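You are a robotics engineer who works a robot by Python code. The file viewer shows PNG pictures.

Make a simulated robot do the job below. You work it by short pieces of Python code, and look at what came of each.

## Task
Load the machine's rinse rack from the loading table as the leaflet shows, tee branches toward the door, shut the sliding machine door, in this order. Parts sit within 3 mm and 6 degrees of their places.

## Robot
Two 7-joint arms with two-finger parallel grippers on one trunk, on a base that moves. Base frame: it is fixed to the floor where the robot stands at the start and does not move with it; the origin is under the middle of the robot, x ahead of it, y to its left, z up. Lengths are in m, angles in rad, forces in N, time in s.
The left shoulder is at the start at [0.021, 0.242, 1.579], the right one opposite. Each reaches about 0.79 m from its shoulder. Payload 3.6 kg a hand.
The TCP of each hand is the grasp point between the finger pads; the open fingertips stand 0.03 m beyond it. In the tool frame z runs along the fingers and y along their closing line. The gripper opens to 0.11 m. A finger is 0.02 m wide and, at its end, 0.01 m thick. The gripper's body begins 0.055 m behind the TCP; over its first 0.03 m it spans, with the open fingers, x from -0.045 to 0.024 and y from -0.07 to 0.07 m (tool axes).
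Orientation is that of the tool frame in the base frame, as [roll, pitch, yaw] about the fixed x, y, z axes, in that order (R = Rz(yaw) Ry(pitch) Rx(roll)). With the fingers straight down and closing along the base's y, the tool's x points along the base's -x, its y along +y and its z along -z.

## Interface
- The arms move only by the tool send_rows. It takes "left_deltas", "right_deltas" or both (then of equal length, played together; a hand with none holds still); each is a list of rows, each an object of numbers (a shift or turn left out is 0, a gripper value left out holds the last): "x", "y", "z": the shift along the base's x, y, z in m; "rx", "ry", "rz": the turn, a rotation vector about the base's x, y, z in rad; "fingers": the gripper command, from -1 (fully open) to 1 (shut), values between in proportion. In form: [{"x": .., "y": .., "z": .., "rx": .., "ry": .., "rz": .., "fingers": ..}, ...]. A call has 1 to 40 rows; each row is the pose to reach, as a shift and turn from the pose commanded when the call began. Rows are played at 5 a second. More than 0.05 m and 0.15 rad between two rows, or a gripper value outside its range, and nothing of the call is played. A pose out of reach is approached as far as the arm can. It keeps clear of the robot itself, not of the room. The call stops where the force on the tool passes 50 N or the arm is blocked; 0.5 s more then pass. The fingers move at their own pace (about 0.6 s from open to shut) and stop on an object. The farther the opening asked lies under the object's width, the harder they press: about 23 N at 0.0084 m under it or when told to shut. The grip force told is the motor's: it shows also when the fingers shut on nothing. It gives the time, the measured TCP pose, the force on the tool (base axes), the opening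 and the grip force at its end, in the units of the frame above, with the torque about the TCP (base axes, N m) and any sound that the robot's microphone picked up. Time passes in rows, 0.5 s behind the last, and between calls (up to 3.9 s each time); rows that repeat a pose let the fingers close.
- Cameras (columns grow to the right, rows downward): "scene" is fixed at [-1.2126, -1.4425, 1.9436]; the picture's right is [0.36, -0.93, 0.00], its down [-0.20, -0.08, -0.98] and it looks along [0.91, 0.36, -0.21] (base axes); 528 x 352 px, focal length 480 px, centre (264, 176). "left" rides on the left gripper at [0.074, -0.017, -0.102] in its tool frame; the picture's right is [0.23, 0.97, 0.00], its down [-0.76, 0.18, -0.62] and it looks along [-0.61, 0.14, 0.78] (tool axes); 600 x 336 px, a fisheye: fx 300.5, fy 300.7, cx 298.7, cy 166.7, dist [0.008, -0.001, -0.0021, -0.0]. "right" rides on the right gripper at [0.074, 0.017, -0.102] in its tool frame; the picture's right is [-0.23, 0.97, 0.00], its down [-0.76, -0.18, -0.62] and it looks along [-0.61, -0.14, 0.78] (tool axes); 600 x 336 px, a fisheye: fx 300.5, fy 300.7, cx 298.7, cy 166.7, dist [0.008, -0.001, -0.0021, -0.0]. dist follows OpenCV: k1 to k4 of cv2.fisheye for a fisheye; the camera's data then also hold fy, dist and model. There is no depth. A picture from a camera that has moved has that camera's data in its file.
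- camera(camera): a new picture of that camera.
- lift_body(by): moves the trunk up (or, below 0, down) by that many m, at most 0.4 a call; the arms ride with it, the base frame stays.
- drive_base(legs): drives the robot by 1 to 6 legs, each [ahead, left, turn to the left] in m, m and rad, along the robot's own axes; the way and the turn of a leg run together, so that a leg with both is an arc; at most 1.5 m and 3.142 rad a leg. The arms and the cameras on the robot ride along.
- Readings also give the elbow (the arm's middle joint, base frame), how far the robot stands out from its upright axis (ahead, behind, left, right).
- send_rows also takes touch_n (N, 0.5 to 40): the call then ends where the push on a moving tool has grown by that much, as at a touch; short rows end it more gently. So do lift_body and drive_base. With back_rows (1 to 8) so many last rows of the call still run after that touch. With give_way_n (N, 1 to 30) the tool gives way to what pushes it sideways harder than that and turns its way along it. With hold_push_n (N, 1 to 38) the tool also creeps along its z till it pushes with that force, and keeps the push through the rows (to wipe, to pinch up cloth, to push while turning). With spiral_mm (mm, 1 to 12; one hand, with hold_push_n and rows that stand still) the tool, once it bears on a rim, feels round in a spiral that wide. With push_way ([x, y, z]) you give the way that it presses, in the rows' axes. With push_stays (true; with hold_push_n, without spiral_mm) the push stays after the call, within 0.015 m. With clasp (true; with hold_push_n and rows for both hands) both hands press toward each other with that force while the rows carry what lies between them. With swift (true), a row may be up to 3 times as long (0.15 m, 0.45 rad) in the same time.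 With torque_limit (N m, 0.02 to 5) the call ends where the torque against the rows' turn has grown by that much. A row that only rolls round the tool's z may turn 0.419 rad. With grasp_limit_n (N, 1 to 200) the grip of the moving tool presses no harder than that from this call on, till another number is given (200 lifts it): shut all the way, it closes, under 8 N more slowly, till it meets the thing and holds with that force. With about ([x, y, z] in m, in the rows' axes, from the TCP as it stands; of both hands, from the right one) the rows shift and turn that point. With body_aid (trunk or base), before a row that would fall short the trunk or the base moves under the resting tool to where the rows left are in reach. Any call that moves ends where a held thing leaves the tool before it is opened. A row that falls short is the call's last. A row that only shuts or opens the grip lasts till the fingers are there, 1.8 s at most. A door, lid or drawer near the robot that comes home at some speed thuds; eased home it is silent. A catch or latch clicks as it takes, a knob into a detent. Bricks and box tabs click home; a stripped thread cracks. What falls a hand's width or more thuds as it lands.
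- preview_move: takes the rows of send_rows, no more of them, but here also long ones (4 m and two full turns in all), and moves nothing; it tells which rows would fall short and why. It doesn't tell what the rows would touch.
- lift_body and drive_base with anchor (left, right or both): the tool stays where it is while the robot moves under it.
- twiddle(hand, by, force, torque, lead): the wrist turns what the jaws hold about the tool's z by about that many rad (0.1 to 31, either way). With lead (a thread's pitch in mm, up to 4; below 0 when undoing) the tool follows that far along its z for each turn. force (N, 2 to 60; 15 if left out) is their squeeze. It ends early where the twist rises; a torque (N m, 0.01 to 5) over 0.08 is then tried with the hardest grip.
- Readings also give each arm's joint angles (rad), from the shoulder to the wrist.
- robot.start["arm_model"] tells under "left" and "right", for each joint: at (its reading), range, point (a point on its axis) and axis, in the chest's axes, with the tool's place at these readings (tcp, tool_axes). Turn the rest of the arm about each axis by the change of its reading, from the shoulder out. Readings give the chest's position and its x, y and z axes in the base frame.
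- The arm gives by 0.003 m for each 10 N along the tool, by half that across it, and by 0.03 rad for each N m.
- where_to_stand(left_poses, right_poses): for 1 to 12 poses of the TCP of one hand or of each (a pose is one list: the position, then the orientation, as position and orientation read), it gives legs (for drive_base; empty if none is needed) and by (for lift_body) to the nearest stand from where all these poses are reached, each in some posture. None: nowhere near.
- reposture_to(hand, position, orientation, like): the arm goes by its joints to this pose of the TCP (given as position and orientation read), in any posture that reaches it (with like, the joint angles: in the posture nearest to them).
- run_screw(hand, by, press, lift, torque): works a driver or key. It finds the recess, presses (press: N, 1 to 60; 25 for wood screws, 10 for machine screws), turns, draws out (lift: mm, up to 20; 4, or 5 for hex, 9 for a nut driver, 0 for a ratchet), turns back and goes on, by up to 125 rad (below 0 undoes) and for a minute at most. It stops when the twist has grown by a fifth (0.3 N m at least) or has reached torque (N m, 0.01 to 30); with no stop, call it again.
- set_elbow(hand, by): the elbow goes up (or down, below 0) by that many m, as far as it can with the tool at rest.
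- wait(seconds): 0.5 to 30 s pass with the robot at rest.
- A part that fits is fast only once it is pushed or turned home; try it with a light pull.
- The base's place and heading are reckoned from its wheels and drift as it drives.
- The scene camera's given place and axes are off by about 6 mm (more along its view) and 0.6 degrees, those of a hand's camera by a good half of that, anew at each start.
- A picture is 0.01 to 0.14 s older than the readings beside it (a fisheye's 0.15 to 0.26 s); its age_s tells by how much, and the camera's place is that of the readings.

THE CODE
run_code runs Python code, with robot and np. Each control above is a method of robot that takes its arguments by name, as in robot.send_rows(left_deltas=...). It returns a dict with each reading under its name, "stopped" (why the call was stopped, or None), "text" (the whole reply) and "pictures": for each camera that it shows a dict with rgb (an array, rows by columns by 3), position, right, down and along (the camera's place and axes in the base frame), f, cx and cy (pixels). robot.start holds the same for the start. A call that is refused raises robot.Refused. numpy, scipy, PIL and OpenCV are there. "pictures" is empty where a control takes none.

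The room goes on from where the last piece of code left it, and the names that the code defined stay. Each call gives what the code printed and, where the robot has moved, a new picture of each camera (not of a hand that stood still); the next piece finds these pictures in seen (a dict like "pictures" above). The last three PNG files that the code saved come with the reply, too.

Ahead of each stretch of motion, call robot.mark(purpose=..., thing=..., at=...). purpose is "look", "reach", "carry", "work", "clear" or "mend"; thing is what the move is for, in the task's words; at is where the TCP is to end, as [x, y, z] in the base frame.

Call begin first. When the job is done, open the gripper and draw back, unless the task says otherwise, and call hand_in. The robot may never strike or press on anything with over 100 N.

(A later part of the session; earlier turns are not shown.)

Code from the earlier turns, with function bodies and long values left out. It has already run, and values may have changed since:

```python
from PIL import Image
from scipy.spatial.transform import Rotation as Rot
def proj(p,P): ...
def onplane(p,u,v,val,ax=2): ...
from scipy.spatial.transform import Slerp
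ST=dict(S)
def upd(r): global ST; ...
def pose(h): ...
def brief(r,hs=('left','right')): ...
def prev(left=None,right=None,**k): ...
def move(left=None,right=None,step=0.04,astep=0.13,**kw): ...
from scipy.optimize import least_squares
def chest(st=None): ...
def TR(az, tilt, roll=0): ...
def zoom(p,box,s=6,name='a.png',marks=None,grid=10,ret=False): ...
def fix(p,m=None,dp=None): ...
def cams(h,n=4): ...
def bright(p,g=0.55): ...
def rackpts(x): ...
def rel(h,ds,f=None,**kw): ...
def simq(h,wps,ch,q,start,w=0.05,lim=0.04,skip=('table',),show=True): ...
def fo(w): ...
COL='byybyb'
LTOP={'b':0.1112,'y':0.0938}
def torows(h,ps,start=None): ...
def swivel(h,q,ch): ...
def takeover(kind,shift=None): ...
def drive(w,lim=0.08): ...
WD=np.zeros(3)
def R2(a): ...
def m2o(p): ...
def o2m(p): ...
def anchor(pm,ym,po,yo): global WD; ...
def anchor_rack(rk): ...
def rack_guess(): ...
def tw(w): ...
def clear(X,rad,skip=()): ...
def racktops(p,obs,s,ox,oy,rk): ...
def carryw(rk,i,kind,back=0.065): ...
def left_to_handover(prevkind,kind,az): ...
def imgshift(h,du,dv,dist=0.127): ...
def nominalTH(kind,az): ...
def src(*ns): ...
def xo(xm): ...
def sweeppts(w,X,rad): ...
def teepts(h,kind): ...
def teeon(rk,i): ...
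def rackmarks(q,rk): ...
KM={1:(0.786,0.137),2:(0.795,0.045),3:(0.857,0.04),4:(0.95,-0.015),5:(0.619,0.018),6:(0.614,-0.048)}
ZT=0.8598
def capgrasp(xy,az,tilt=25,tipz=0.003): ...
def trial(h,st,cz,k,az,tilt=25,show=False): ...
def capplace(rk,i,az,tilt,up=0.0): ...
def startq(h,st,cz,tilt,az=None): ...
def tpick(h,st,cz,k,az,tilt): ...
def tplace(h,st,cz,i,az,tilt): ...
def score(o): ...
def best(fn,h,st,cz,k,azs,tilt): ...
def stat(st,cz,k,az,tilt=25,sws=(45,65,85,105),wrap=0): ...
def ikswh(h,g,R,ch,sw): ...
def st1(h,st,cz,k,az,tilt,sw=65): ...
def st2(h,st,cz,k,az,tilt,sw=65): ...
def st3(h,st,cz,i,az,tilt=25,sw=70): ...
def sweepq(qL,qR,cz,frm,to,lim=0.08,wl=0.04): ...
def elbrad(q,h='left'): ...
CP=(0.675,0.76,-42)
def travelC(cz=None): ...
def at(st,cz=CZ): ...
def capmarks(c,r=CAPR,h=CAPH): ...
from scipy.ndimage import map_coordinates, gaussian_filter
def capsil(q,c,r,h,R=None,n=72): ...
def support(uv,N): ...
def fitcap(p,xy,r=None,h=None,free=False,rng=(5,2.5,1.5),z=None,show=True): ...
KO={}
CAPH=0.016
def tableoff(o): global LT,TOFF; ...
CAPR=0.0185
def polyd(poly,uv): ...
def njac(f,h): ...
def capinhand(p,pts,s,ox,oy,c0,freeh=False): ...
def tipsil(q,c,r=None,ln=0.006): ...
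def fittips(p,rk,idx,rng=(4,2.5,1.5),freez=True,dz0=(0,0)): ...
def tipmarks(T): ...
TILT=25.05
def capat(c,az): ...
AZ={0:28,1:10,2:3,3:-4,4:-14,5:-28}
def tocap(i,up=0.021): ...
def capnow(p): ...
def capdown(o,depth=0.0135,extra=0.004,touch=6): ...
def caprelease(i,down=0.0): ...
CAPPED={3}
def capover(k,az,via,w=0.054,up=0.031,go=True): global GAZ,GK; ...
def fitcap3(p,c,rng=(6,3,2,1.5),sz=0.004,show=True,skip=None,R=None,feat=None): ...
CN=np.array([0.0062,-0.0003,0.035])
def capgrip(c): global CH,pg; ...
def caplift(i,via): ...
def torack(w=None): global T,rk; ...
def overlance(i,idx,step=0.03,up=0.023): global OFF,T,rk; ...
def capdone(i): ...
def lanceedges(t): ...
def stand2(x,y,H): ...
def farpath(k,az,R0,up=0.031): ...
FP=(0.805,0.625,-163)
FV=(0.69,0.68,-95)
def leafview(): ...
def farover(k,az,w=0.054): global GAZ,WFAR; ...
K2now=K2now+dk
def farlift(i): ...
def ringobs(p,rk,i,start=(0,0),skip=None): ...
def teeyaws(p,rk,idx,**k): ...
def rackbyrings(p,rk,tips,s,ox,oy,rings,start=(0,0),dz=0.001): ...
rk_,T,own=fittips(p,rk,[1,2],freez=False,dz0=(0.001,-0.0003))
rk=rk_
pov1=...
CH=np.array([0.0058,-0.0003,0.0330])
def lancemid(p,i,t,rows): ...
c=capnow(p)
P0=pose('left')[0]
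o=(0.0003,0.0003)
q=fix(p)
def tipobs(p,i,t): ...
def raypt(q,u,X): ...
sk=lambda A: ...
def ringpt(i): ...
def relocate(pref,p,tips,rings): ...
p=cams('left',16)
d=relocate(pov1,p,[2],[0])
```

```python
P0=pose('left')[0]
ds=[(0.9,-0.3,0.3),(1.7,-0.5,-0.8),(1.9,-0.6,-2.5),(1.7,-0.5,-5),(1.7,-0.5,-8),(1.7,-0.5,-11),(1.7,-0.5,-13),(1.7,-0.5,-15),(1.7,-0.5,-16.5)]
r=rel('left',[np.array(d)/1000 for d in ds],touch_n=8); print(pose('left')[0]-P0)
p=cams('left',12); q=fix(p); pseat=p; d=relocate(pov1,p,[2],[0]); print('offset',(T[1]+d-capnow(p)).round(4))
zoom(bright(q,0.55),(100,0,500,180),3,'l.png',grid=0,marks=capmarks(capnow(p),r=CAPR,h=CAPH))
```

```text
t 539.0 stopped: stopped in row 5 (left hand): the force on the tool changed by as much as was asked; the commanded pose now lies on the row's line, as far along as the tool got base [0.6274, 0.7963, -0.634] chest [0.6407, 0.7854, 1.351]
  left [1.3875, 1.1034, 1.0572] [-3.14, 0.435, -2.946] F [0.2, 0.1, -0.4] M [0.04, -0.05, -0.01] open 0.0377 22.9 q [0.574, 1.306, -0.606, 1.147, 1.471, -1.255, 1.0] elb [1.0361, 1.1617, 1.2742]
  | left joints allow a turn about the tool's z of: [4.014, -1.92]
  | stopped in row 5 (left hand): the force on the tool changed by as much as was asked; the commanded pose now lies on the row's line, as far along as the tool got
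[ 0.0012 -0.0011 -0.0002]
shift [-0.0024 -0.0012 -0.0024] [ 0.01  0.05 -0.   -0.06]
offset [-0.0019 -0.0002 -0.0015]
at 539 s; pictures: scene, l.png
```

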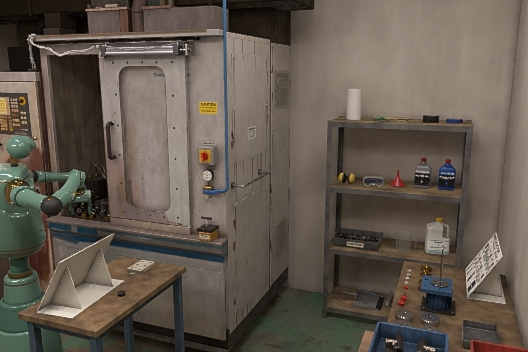

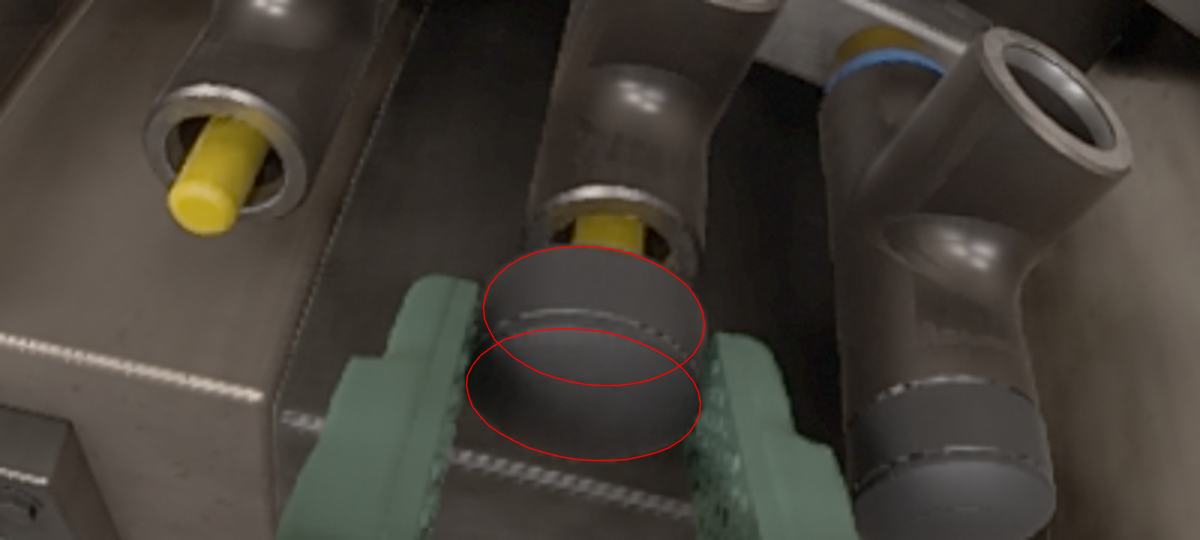

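```python
P0=pose('left')[0]
robot.mark(purpose='work',thing='cap',at=[float(v) for v in P0-[0,0,0.012]])
r=rel('left',[(0,0,0)]*2,hold_push_n=8,spiral_mm=3,push_way=[0,0,-1]); print(pose('left')[0]-P0)
p=cams('left',12); q=fix(p); pseat=p; d=relocate(pov1,p,[2],[0]); print('offset',(T[1]+d-capnow(p)).round(4))
zoom(bright(q,0.55),(100,0,500,180),3,'l.png',grid=0,marks=capmarks(capnow(p),r=CAPR,h=CAPH))
```

```text
t 546.5 stopped: stopped in row 2 (left hand): it sank and bears again, or is held from two sides; the commanded pose is now the measured one base [0.6273, 0.7963, -0.634] chest [0.6408, 0.7854, 1.351]
  left [1.3857, 1.1035, 1.0476] [3.111, 0.457, -2.944] F [-2.2, -0.3, -0.6] M [0.0, 0.07, 0.02] open 0.0377 22.4 q [0.552, 1.3, -0.618, 1.169, 1.407, -1.232, 1.056] elb [1.0348, 1.1632, 1.2725]
  | left joints allow a turn about the tool's z of: [4.014, -1.92]
  | the left tool went since the first touch: [-0.0018, -0.0003, -0.0091]
  | stopped in row 2 (left hand): it sank and bears again, or is held from two sides; the commanded pose is now the measured one
[-0.0018  0.0001 -0.0096]
shift [-0.0019 -0.0001 -0.0016] [-0.03 -0.12  0.01  0.15]
offset [-0.0001 -0.0004  0.0088]
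at 546 s; pictures: scene, left, l.png
```

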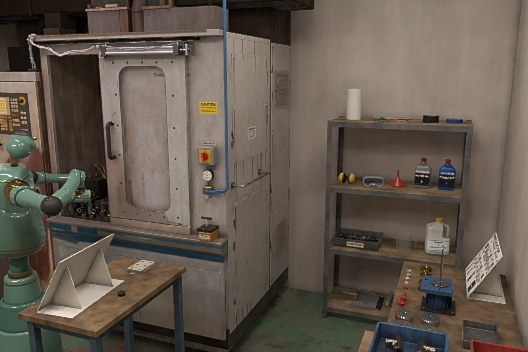

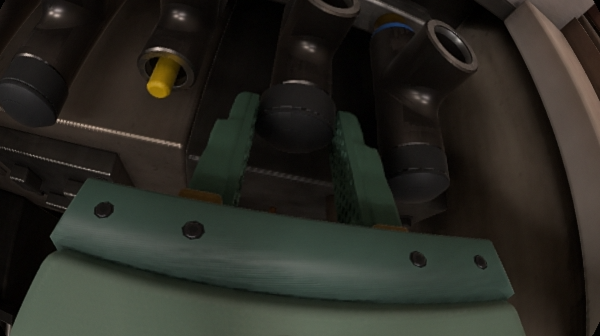

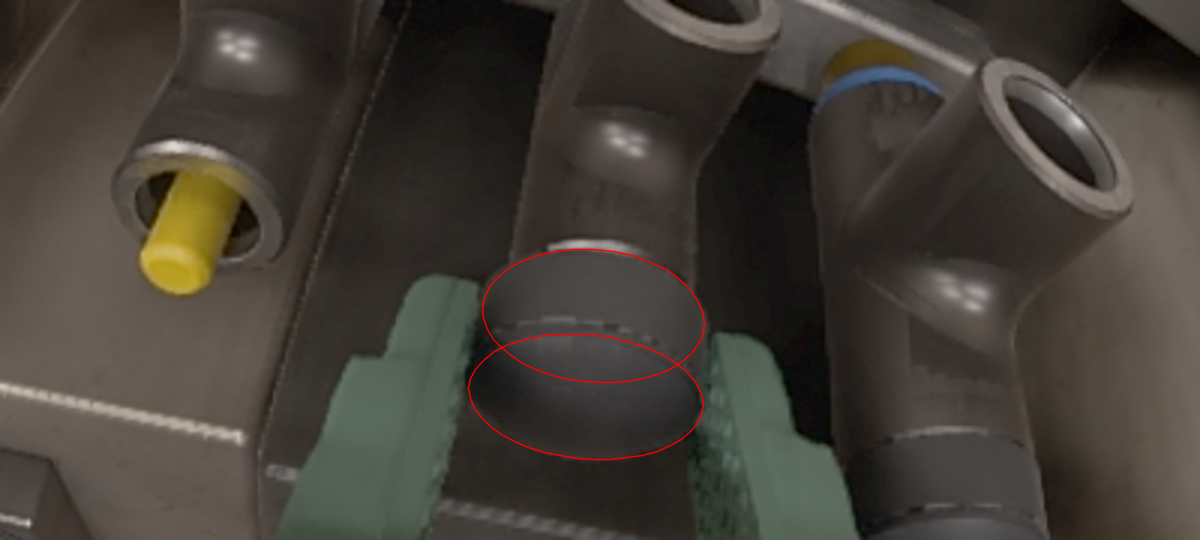

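```python
P0,R0=pose('left'); Rl=TR(np.degrees(R0.as_euler('xyz')[2])+180,TILT); c=P0+R0.apply(CH); S=Slerp([0,1],Rot.concatenate([R0,Rl]))
ps_=[(c-[0.0003,0,z]-S(t).apply(CH),S(t),None) for t,z in ((0.5,0.0015),(1,0.003),(1,0.0045),(1,0.006),(1,0.0075))]
r=upd(robot.send_rows(left_deltas=torows('left',ps_),touch_n=6)); brief(r,['left']); print(pose('left')[0]-P0)
p=cams('left',12); q=fix(p); pseat=p; d=relocate(pov1,p,[2],[0]); print('offset',(T[1]+d-capnow(p)).round(4))
zoom(bright(q,0.55),(100,0,500,180),3,'l.png',grid=0,marks=capmarks(capnow(p),r=CAPR,h=CAPH))
```

```text
t 547.9 stopped: stopped in row 4 (left hand): the force on the tool changed by as much as was asked; the commanded pose now lies on the row's line, as far along as the tool got base [0.6273, 0.7963, -0.634] chest [0.6406, 0.7855, 1.351]
  left [1.3861, 1.1035, 1.0479] [-3.139, 0.442, -2.946] F [-4.4, 0.5, -1.0] M [-0.01, 0.11, 0.05] open 0.0377 23.1 q [0.546, 1.302, -0.606, 1.148, 1.454, -1.215, 1.0] elb [1.0348, 1.1632, 1.2725]
  | left joints allow a turn about the tool's z of: [4.014, -1.92]
  | stopped in row 4 (left hand): the force on the tool changed by as much as was asked; the commanded pose now lies on the row's line, as far along as the tool got
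[0.0004 0.     0.0003]
shift [-0.0012 -0.0014 -0.0017] [-0.14 -0.52  0.02  0.6 ]
offset [ 0.0005 -0.0005  0.0085]
at 548 s; pictures: scene, l.png
```

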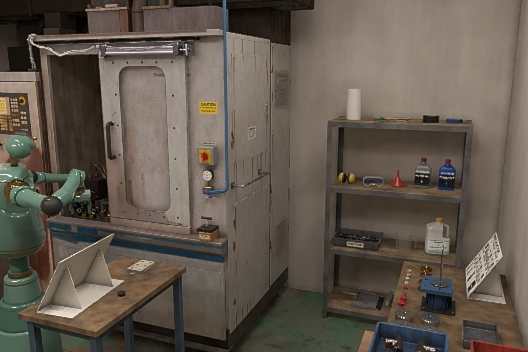

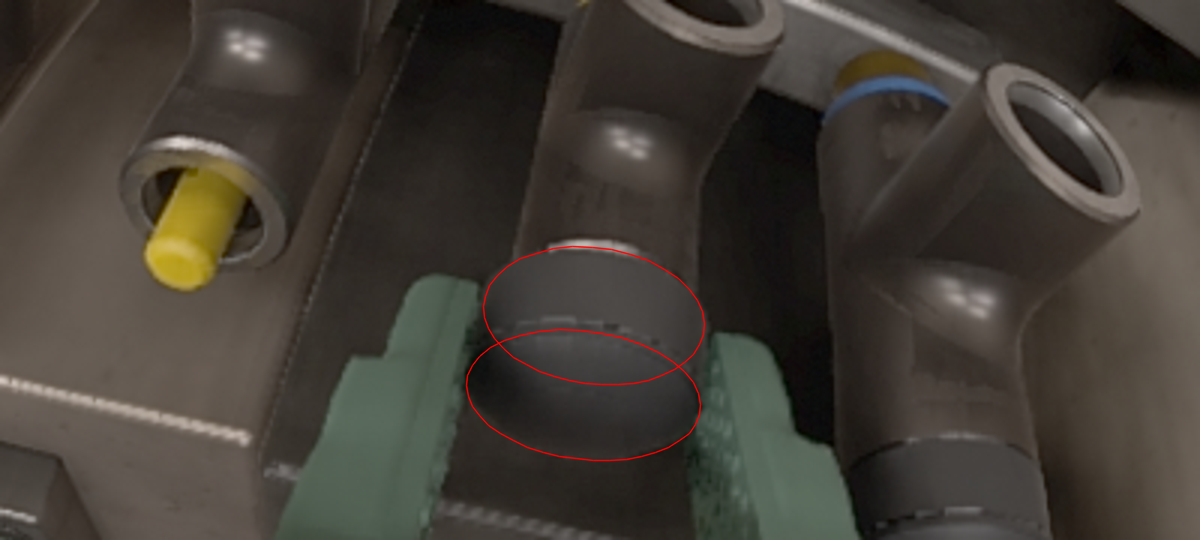

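```python
robot.mark(purpose='clear',thing='cap',at=[float(v) for v in travelC()[0]])
f1=fo(0.048); r=move(left=[(None,None,f1)])
p=cams('left',12); q=fix(p); d=relocate(pov1,p,[2],[0]); c=T[1]+d-[0,0,0.0112]
a=zoom(bright(q,0.5),(235,50,365,170),5,grid=0,marks=capmarks(c,r=CAPR,h=CAPH),ret=True); b=zoom(bright(q,0.5),(235,50,365,170),5,grid=0,ret=True); Image.fromarray(np.hstack([a,b])).save('l.png')
```

```text
t 548.6 stopped: None base [0.6274, 0.7963, -0.634] chest [0.641, 0.7855, 1.3511]
  left [1.3862, 1.1048, 1.0478] [-3.139, 0.442, -2.946] F [-0.8, -0.4, -0.1] M [0.0, -0.01, -0.03] open 0.0475 0.1 q [0.546, 1.304, -0.606, 1.15, 1.456, -1.218, 1.002] elb [1.0321, 1.166, 1.2697]
  | left joints allow a turn about the tool's z of: [4.014, -1.92]
shift [-0.002   0.0006 -0.0022] [-0.01 -0.06  0.    0.06]
at 549 s; pictures: scene, left, l.png
```

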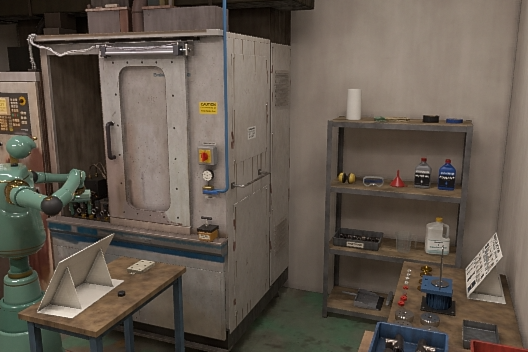

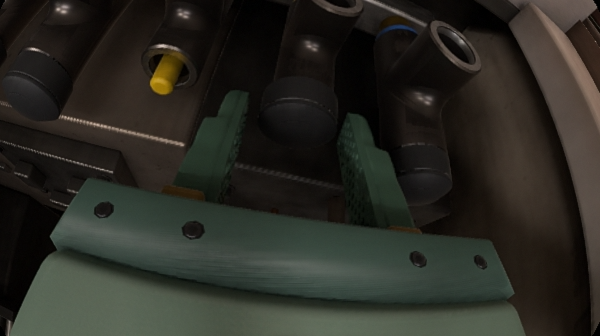

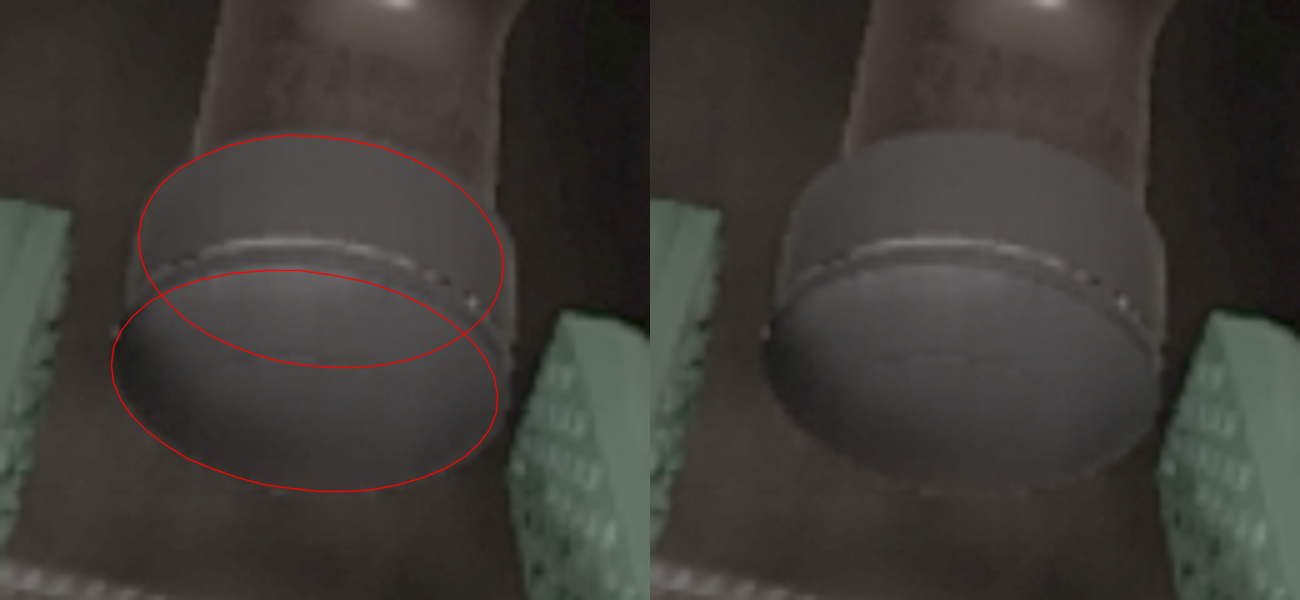

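```python
W=caprelease(1)[2:]; _,_,e,b=simq('left',W,chest(),ST['left_joint angles'],None,w=0.057,lim=0.04)
r=move(left=W); CAPPED.add(1)
p=cams('left',12); q=fix(p); rk=rackbyrings(p,rk,{},4,330,90,range(5)); rk_,T,own=fittips(p,rk,[2],freez=False,dz0=(0.001,-0.0003)); print(rk_[:3]-rk[:3])
teeyaws(p,rk_,range(5)); rk=rk_
zoom(bright(q,0.6),(330,90,600,220),4,'a.png',grid=0)
robot.mark(purpose='reach',thing='cap',at=[float(v) for v in capgrasp(KO[5],-178)[0]])
tableoff(o2m(K2now)-KM[2]); print(TOFF)
r=drive(tw([FV,FP]))
ps=leafview(); b=ST['robot x, y, heading']; print(o2m(b)[:2],np.degrees(b[2]-WD[2]))
```

```text
left n 17 err 0.0003 q [ 1.02  0.87 -0.89  2.38  2.03 -2.6   2.54] elb [1.1  1.04 1.24] jm 3 0.1 q6max -0.91 {}
t 552.4 stopped: None base [0.6273, 0.7963, -0.634] chest [0.6408, 0.7854, 1.3515]
  left [1.0929, 0.764, 1.1766] [3.137, 0.437, 2.82] F [-0.6, 0.5, -0.1] M [0.0, -0.01, -0.03] open 0.0566 0.1 q [1.025, 0.935, -0.904, 2.37, 1.953, -2.477, 2.421] elb [1.0876, 1.0535, 1.2472]
  | left joints allow a turn about the tool's z of: [5.585, -0.698]
[1.405  1.0054 0.0983] [-0.1 -0.5 -0.6  0.1 -0.2  0.3  0.4 -0.1  0.3 -0.2  0.3]
tips [ 1.4056  1.0056  0.0983  0.001  -0.0003  0.0057] n 9 mad 0.11 {2: [0.0, 0.0]}
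[ 0.0006  0.0002 -0.    ]
yaw deg, dz mm {0: (-0.2, 0.6), 1: (-2.3, -0.7), 2: (-1.0, -1.0), 3: (0.8, -0.1), 4: (0.8, -0.0)}
[-0.0133 -0.0165]
{'L:door': (0.063, 7), 'L:handle': (0.07, 7), 'L:leaf': (0.044, 21), 'B:leg3': (0.047, 0)}
t 558.4 None [0.7728, 0.6707, -2.759]
[0.8029 0.6263] -163.28787241662587
at 558 s; pictures: scene, right, left, a.png, l.png
```

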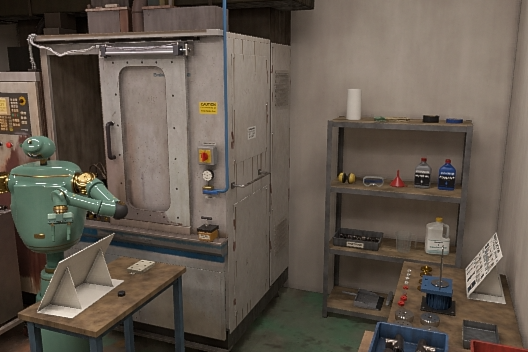

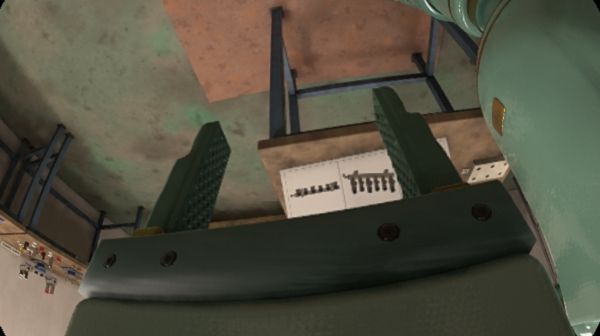

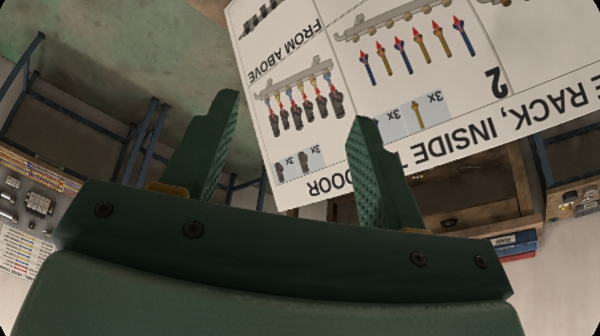

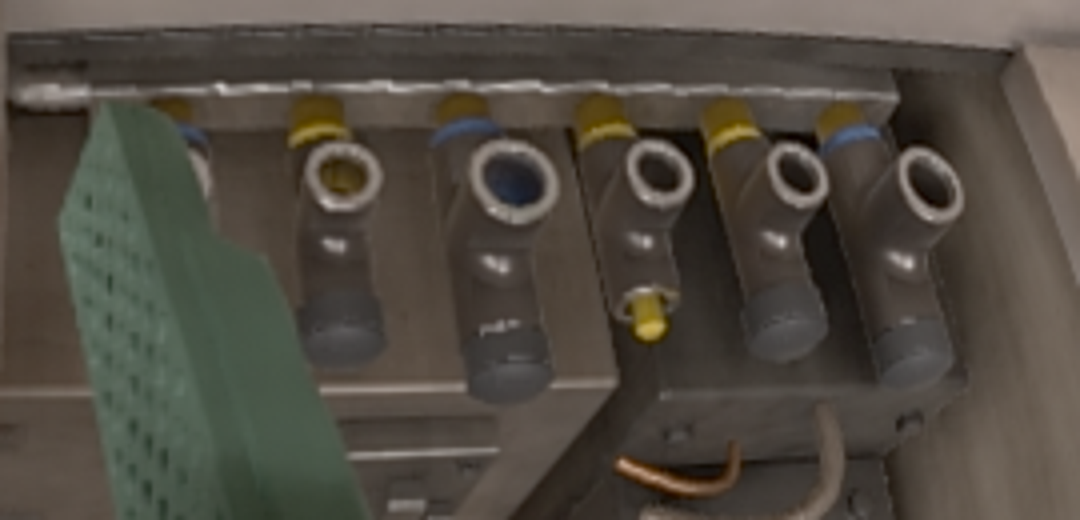

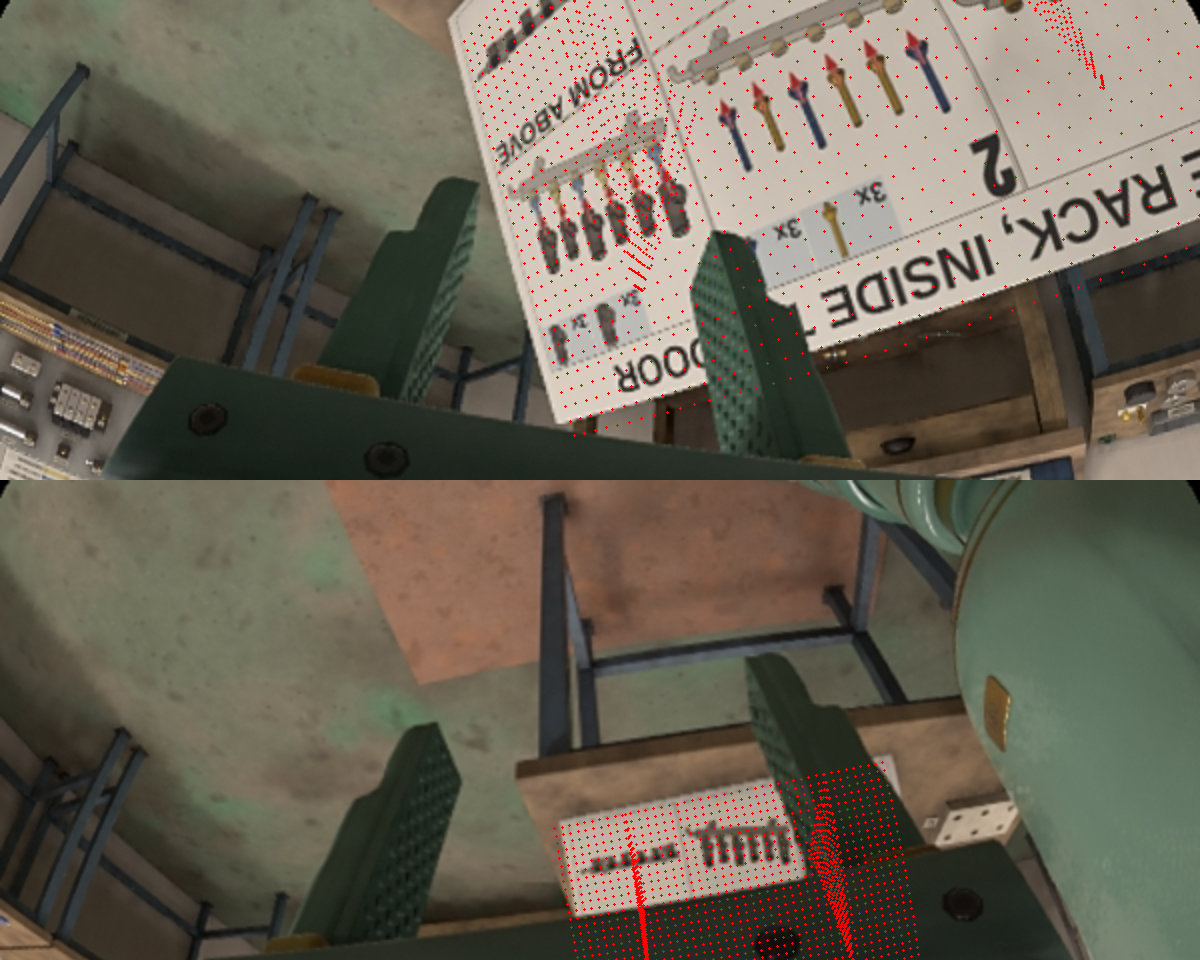

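```python
qr=fix(ps[1]); b=np.array(ST['robot x, y, heading']); b0=np.array([0.771,0.6731,-2.773]); D=[]
for new,old in (((279,170.5),(281.5,176)),((446.5,138),(449,142.5)),((258,147.5),(261,154.5))):
    Xn=onplane(qr,*new,ZT)[:2]; Xo=onplane(qr,*old,ZT)[:2]; Xo=b0[:2]+R2(b0[2]-b[2])@(Xo-b[:2]); D.append((Xo,Xn)); print(Xo,Xn-Xo)
A_=np.array([d[0] for d in D]);B_=np.array([d[1] for d in D])
so=least_squares(lambda y:((A_-A_.mean(0))@R2(y[2]).T+A_.mean(0)+y[:2]-B_).ravel(),[0,0,0]); print(so.x)
mv=lambda X:(X-A_.mean(0))@R2(so.x[2]).T+A_.mean(0)+so.x[:2]
print(mv(KO[5])-KO[5]); KO[5]=mv(KO[5]); K2now=mv(K2now); tableoff(o2m(K2now)-KM[2]); print(TOFF); dW=np.degrees(WD[2])
ps=leafview()
for az in (-175,-185,-195): print(az,end=' '); simq('left',farpath(5,az+dW,pose('left')[1]),chest(),ST['left_joint angles'],None,w=0.054,lim=0.07)
```

```text
[0.3051 0.246 ] [0.0048 0.0158]
[0.7431 0.3119] [-0.0065  0.0159]
[0.2702 0.3405] [0.0043 0.0164]
[0.0009 0.016  0.0006]
[0.001  0.0162]
[-0.0109 -0.0003]
-175 left n 18 err 0.0003 q [ 0.39  1.39 -1.14  1.6   1.34 -0.43  0.23] elb [0.91 0.13 1.27] jm 3 0.09 q6max -0.43 {'leaf': (0.031, 30, 16)}
-185 left n 18 err 0.0003 q [ 0.43  1.39 -1.16  1.54  1.68 -0.44 -0.25] elb [0.91 0.13 1.27] jm 3 0.09 q6max -0.44 {'leaf': (0.038, 30, 17)}
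-195 left n 18 err 0.0002 q [ 0.45  1.37 -1.16  1.47  1.96 -0.52 -0.65] elb [0.9  0.13 1.27] jm 3 0.09 q6max -0.52 {'leaf': (0.045, 25, 5)}
at 558 s; pictures: l.png
```

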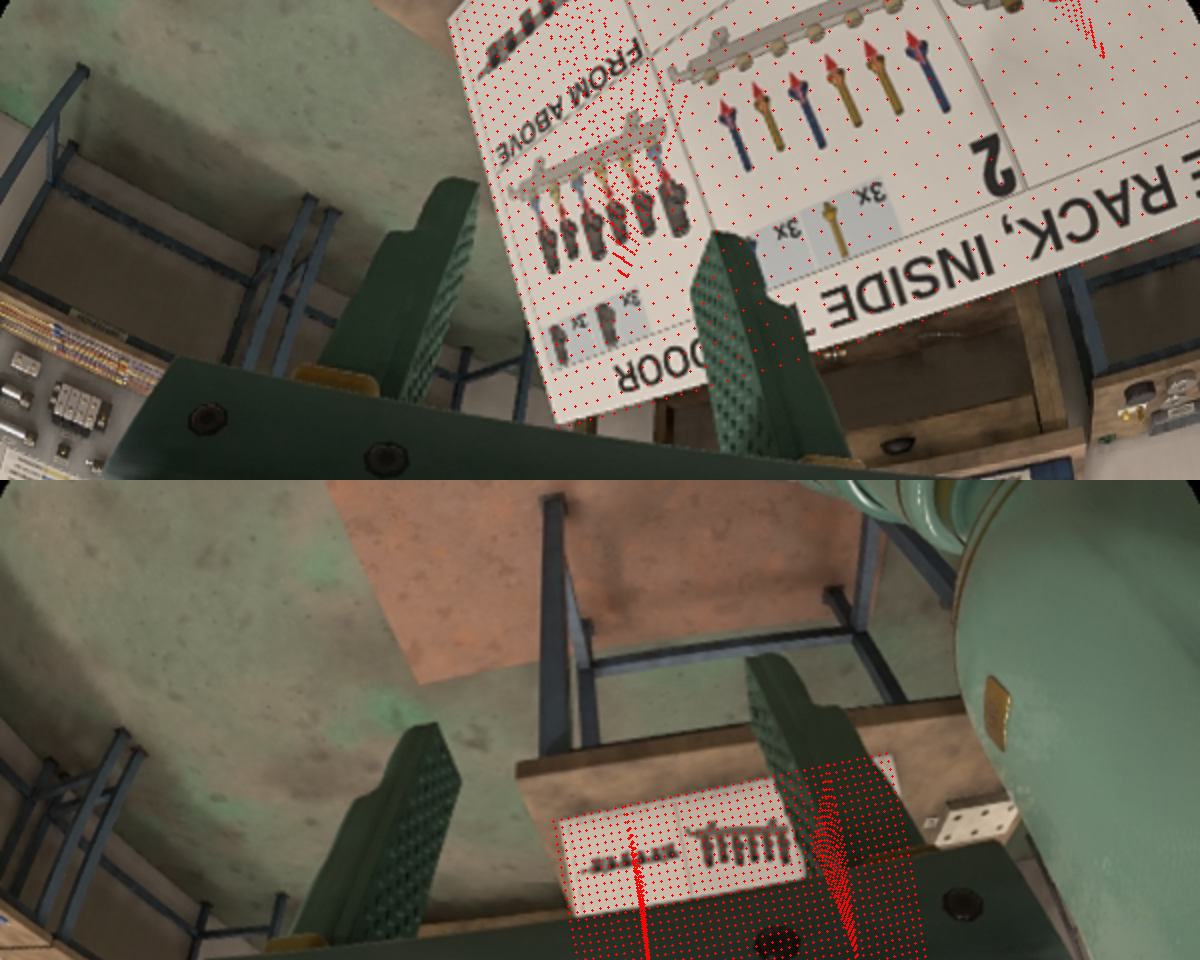

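```python
KO[5]=KO[5]+[0,-0.003]
p=farover(5,-188+dW)
```

```text
left n 18 err 0.0002 q [ 0.44  1.38 -1.17  1.5   1.8  -0.47 -0.41] elb [0.9  0.13 1.27] jm 3 0.09 q6max -0.47 {'leaf': (0.044, 30, 17)}
t 562.1 stopped: None base [0.7728, 0.6707, -2.759] chest [0.7555, 0.6658, 1.3437]
  left [0.6332, 0.0556, 0.9259] [-3.139, 0.441, -0.045] F [0.6, 0.0, 0.0] M [-0.01, 0.0, 0.04] open 0.0539 0.1 q [0.44, 1.459, -1.124, 1.552, 1.906, -0.52, -0.454] elb [0.9126, 0.1363, 1.2889]
  | left joints allow a turn about the tool's z of: [2.443, -3.491]
real clearance (0.062, 30)
at 562 s; pictures: scene, left, l.png
```

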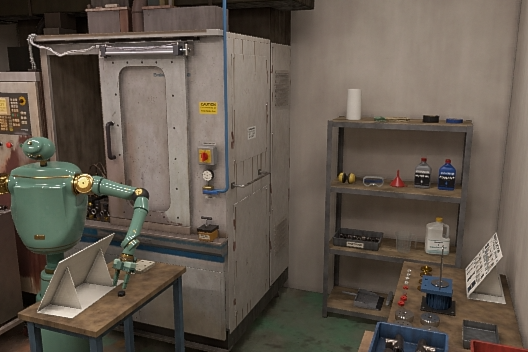

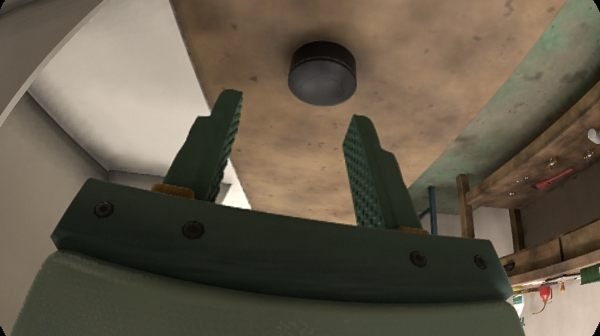

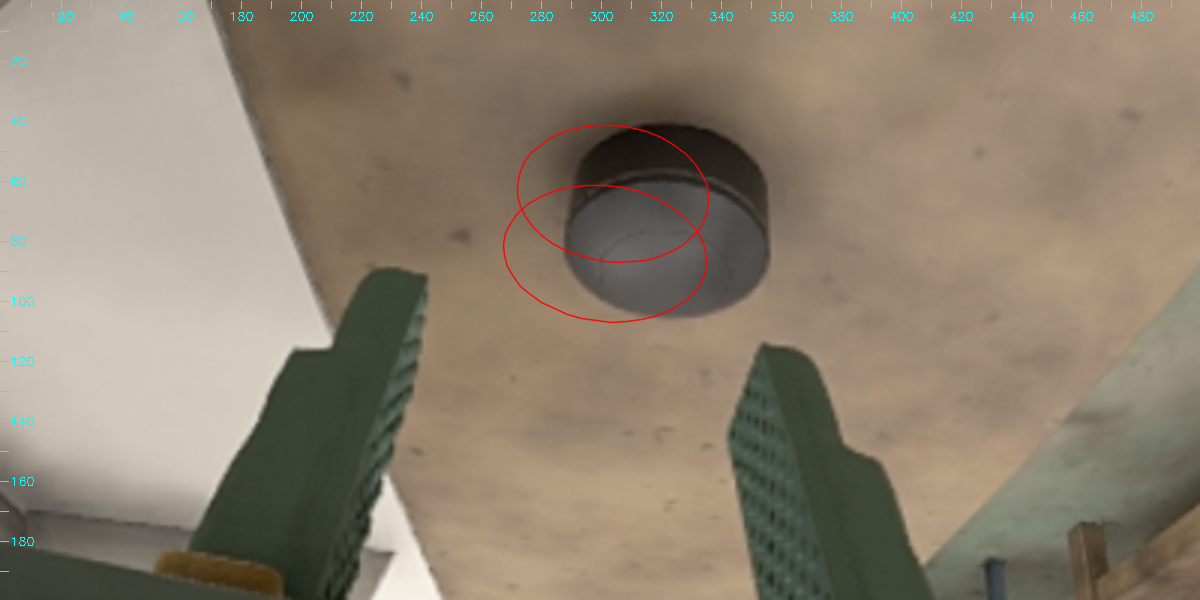

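```python
q=fix(p); c3=fitcap3(p,np.r_[onplane(q,322,82,ZT+CAPH)[:2],ZT]); dk=c3[:2]-KO[5]; print(dk)
KO[5]=c3[:2]; K2now=K2now+dk+[0,-0.003]; tableoff(o2m(K2now)-KM[2])
P,R=pose('left'); _,_,e,b=simq('left',[(c3-R.apply(CN),R)],chest(),ST['left_joint angles'],None,w=0.054,lim=0.07)
if abs(c3[2]-ZT)<0.004 and b['leaf'][0]>0.025: ok=capgrip(c3); print(ok)
```

```text
cap [0.6232 0.0447 0.8585] tool [0.0202 0.0115 0.0649] n 48.0 mad 0.11
[ 0.0025 -0.0108]
left n 3 err 0.0001 q [ 0.43  1.39 -1.13  1.48  1.88 -0.49 -0.49] elb [0.9  0.12 1.26] jm 3 0.98 q6max -0.49 {'leaf': (0.04, 30, 0)}
descend [-0.0007 -0.0117 -0.0331]
t 564.1 stopped: None base [0.7728, 0.6707, -2.759] chest [0.7556, 0.6658, 1.3437]
  left [0.6315, 0.0418, 0.8931] [-3.139, 0.441, -0.045] F [0.2, -0.4, -0.4] M [-0.04, 0.04, 0.03] open 0.0539 0.1 q [0.412, 1.356, -1.101, 1.389, 2.007, -0.527, -0.616] elb [0.8998, 0.1393, 1.2588]
  | left joints allow a turn about the tool's z of: [2.443, -3.665]
cap [0.6225 0.0444 0.8589] tool [ 0.0063 -0.0021  0.0348] n 48.0 mad 0.19
t 564.9 stopped: None base [0.7728, 0.6707, -2.759] chest [0.7555, 0.6659, 1.3437]
  left [0.6314, 0.0417, 0.8945] [-3.139, 0.441, -0.045] F [0.1, -0.3, -0.9] M [-0.02, 0.01, -0.01] open 0.037 22.8 q [0.414, 1.356, -1.101, 1.389, 2.005, -0.531, -0.613] elb [0.8977, 0.1402, 1.2603]
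  | left joints allow a turn about the tool's z of: [2.443, -3.665]
cap [0.6297 0.0464 0.8684] tool [ 0.0094 -0.0046  0.0245] n 14.0 mad 0.43
CH [ 0.0046 -0.0035  0.0343]
True
at 565 s; pictures: scene, left, l.png
```

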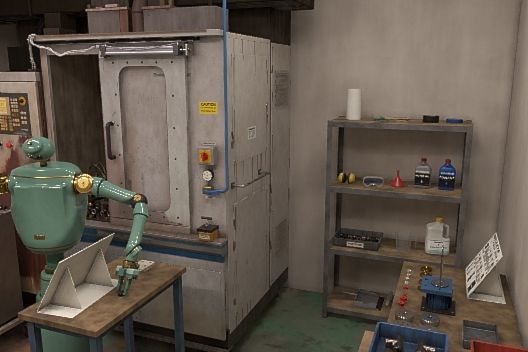

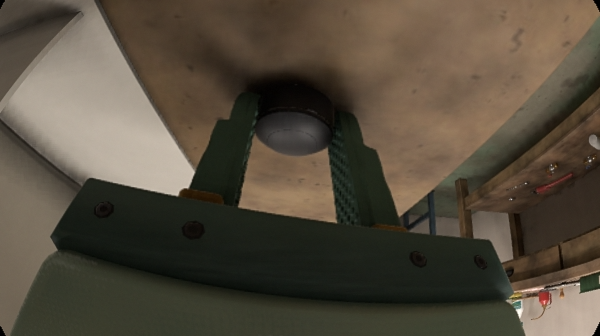

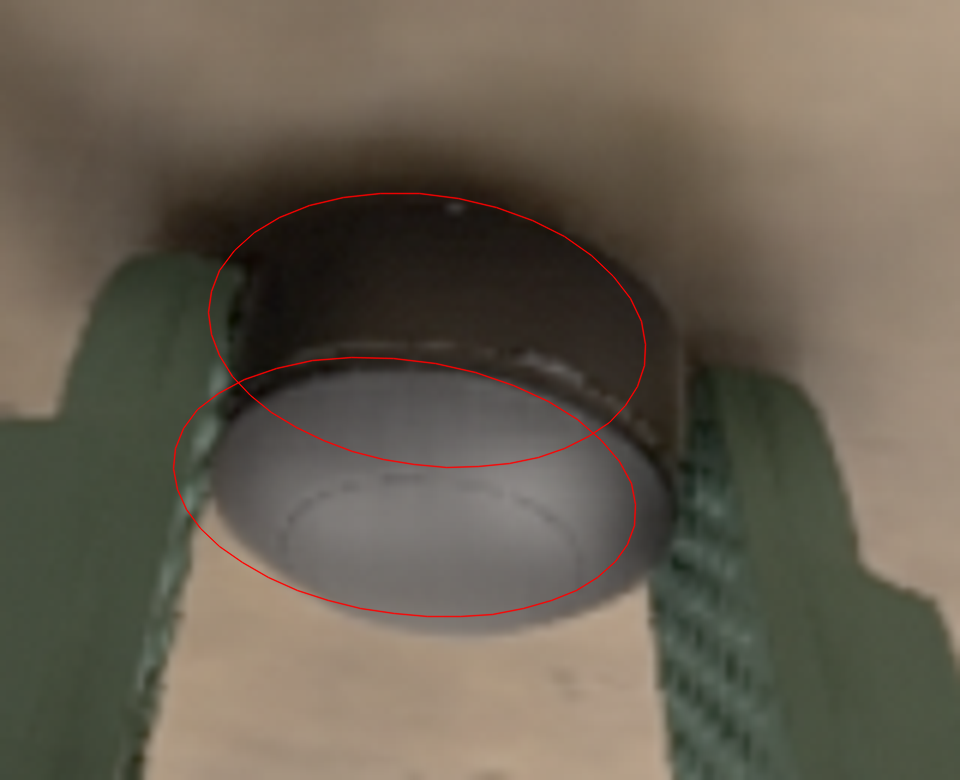

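```python
CH=np.array([0.0048,-0.0004,0.0335]); AZ[2]=2
WFAR=[(w[0]+np.r_[dk,0]*(1 if j>0 else 0.5),*w[1:]) for j,w in enumerate(WFAR)]
if farlift(2):
    r=drive(tw([FV,CP])); p=cams('left',12); q=fix(p); ptr=p
    im=p['f32'].astype(float); c=fitcap3(p,capnow(p),sz=0.001,skip=lambda u:u[0]>328 and u[1]>97,feat=im.mean(2)*0.5,rng=(4,3,2,1.5))
    zoom(bright(q,0.6),(245,70,345,165),6,'l.png',grid=0,marks=capmarks(c,r=CAPR,h=CAPH))
    zoom(bright(q,0.6),(330,90,600,220),4,'a.png',grid=0,marks=rackmarks(q,rk)[12:])
```

```text
left n 21 err 0.0002 q [-0.68  2.45  0.6   2.37  1.62 -1.18  2.23] elb [0.73 0.18 1.51] jm 3 0.1 q6max -0.5 {'leaf': (0.044, 25, 12)}
t 569.7 stopped: None base [0.7728, 0.6707, -2.759] chest [0.7554, 0.6663, 1.3442]
  left [0.4989, 0.2924, 1.1681] [-3.139, 0.435, 0.691] F [0.2, 0.0, 0.5] M [0.01, 0.02, 0.01] open 0.037 22.7 q [-0.707, 2.377, 0.599, 2.361, 1.595, -1.196, 2.171] elb [0.7343, 0.1805, 1.4989]
  | left joints allow a turn about the tool's z of: [5.061, -0.698]
{'L:handle': (0.028, 7), 'L:leaf': (0.037, 21), 'B:leg3': (0.049, 0)}
t 575.6 None [0.6275, 0.7912, -0.607]
cap [1.1056 0.7688 1.1338] tool [ 0.0041 -0.0005  0.0341] n 35.0 mad 0.19
at 576 s; pictures: scene, right, left, l.png, a.png
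```

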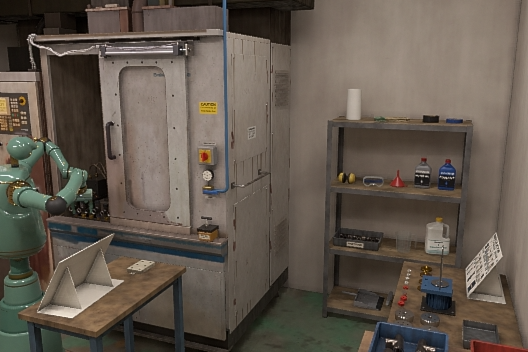

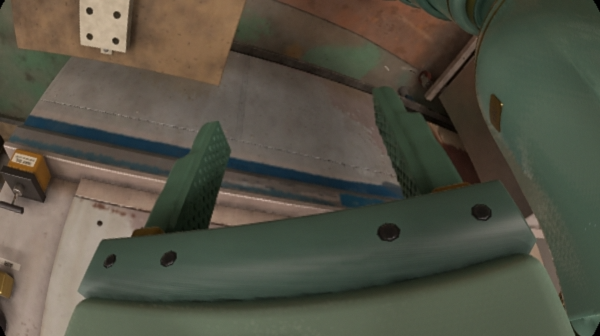

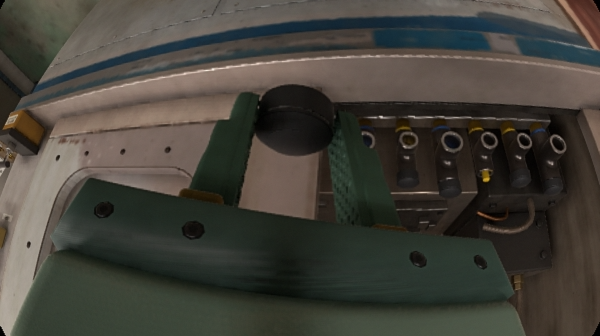

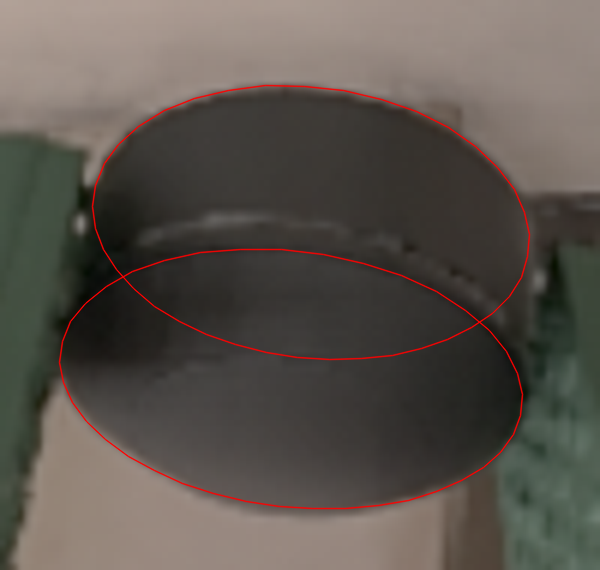

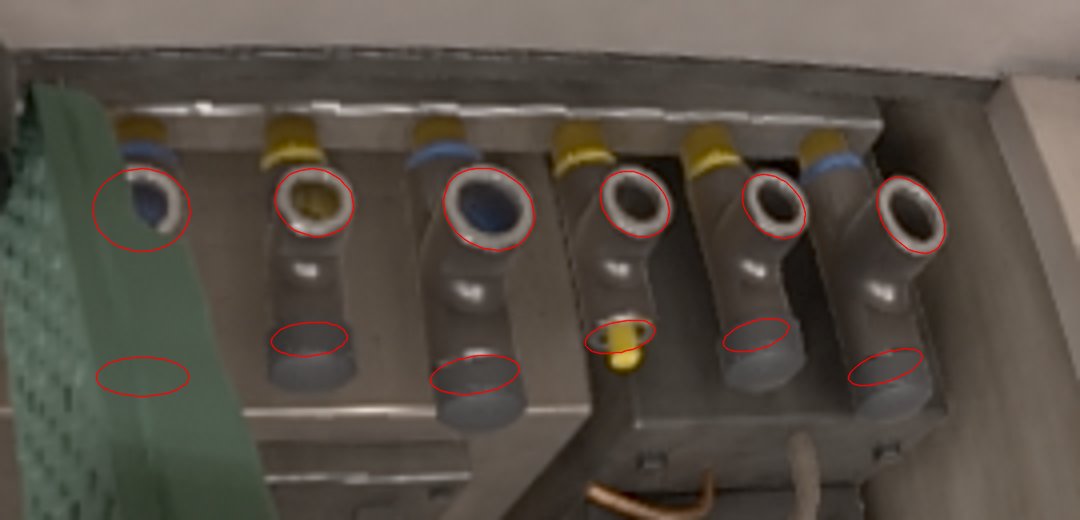

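```python
P,R=ptr['tcp']; CH=R.inv().apply(c-P)+[0.0004,0.0002,-0.0005]; print(CH)
rk=rackbyrings(p,rk,{2:(624,361)},4,330,90,range(5)); rk_,T,own=fittips(p,rk,[2],freez=False,dz0=(0.001,-0.0003)); print(rk_[:3]-rk[:3]); rk=rk_; anchor_rack(rk)
W=tocap(2,0.023); q_,_,e,b=simq('left',W+[capat(T[2]-[0,0,0.013],AZ[2])],chest(),ST['left_joint angles'],None,w=0.04,lim=0.08); r=prev(W+[capat(T[2]-[0,0,0.013],AZ[2])])
print(swivel('left',np.array(ST['left_joint angles']),chest()),swivel('left',q_,chest()))
```

```text
[ 0.0045 -0.0003  0.0336]
[1.4036 1.0048 0.0937] [ 0.5  0.4 -0.3 -0.6 -0.9  0.1 -0.5  0.1  0.1 -0.3 -0.2 -0.3 -0.2]
tips [ 1.4039  1.0054  0.0937  0.001  -0.0003  0.0057] n 9 mad 0.09 {2: [-0.0, -0.0]}
[ 0.0003  0.0005 -0.    ]
drift [ 0.0254 -0.0174  0.0857] robot on map [0.6692 0.7541] -39.7
left n 16 err 0.0003 q [ 0.54  1.03 -0.27  1.25  1.23 -1.55  1.06] elb [1.04 1.14 1.2 ] jm 3 0.14 q6max -1.22 {'fixture': (0.052, 25, 13)}
every row is in reach
126.10904057571 61.03386102462891
at 576 s; pictures: scene
```

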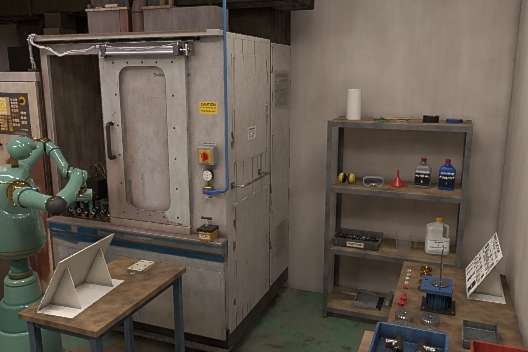

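```python
DZ0=(0.0012,-0.0003)
p=overlance(2,[2],step=0.024); pov2=p
```

```text
t 579.3 stopped: None base [0.6276, 0.7912, -0.607] chest [0.6427, 0.7825, 1.3437]
  left [1.3909, 1.0378, 1.083] [3.141, 0.436, -3.02] F [0.1, 0.1, -0.9] M [0.0, 0.0, 0.02] open 0.037 22.9 q [0.616, 1.049, -0.267, 1.218, 1.29, -1.628, 1.042] elb [1.0415, 1.1231, 1.2166]
  | left joints allow a turn about the tool's z of: [4.014, -3.491]
tips [ 1.4041  1.0054  0.0937  0.0018 -0.0003  0.0058] n 9 mad 0.1 {2: [-0.0, 0.0]}
offset [-0.0001  0.0006 -0.0253]
at 579 s; pictures: scene, left, l.png, a.png
```

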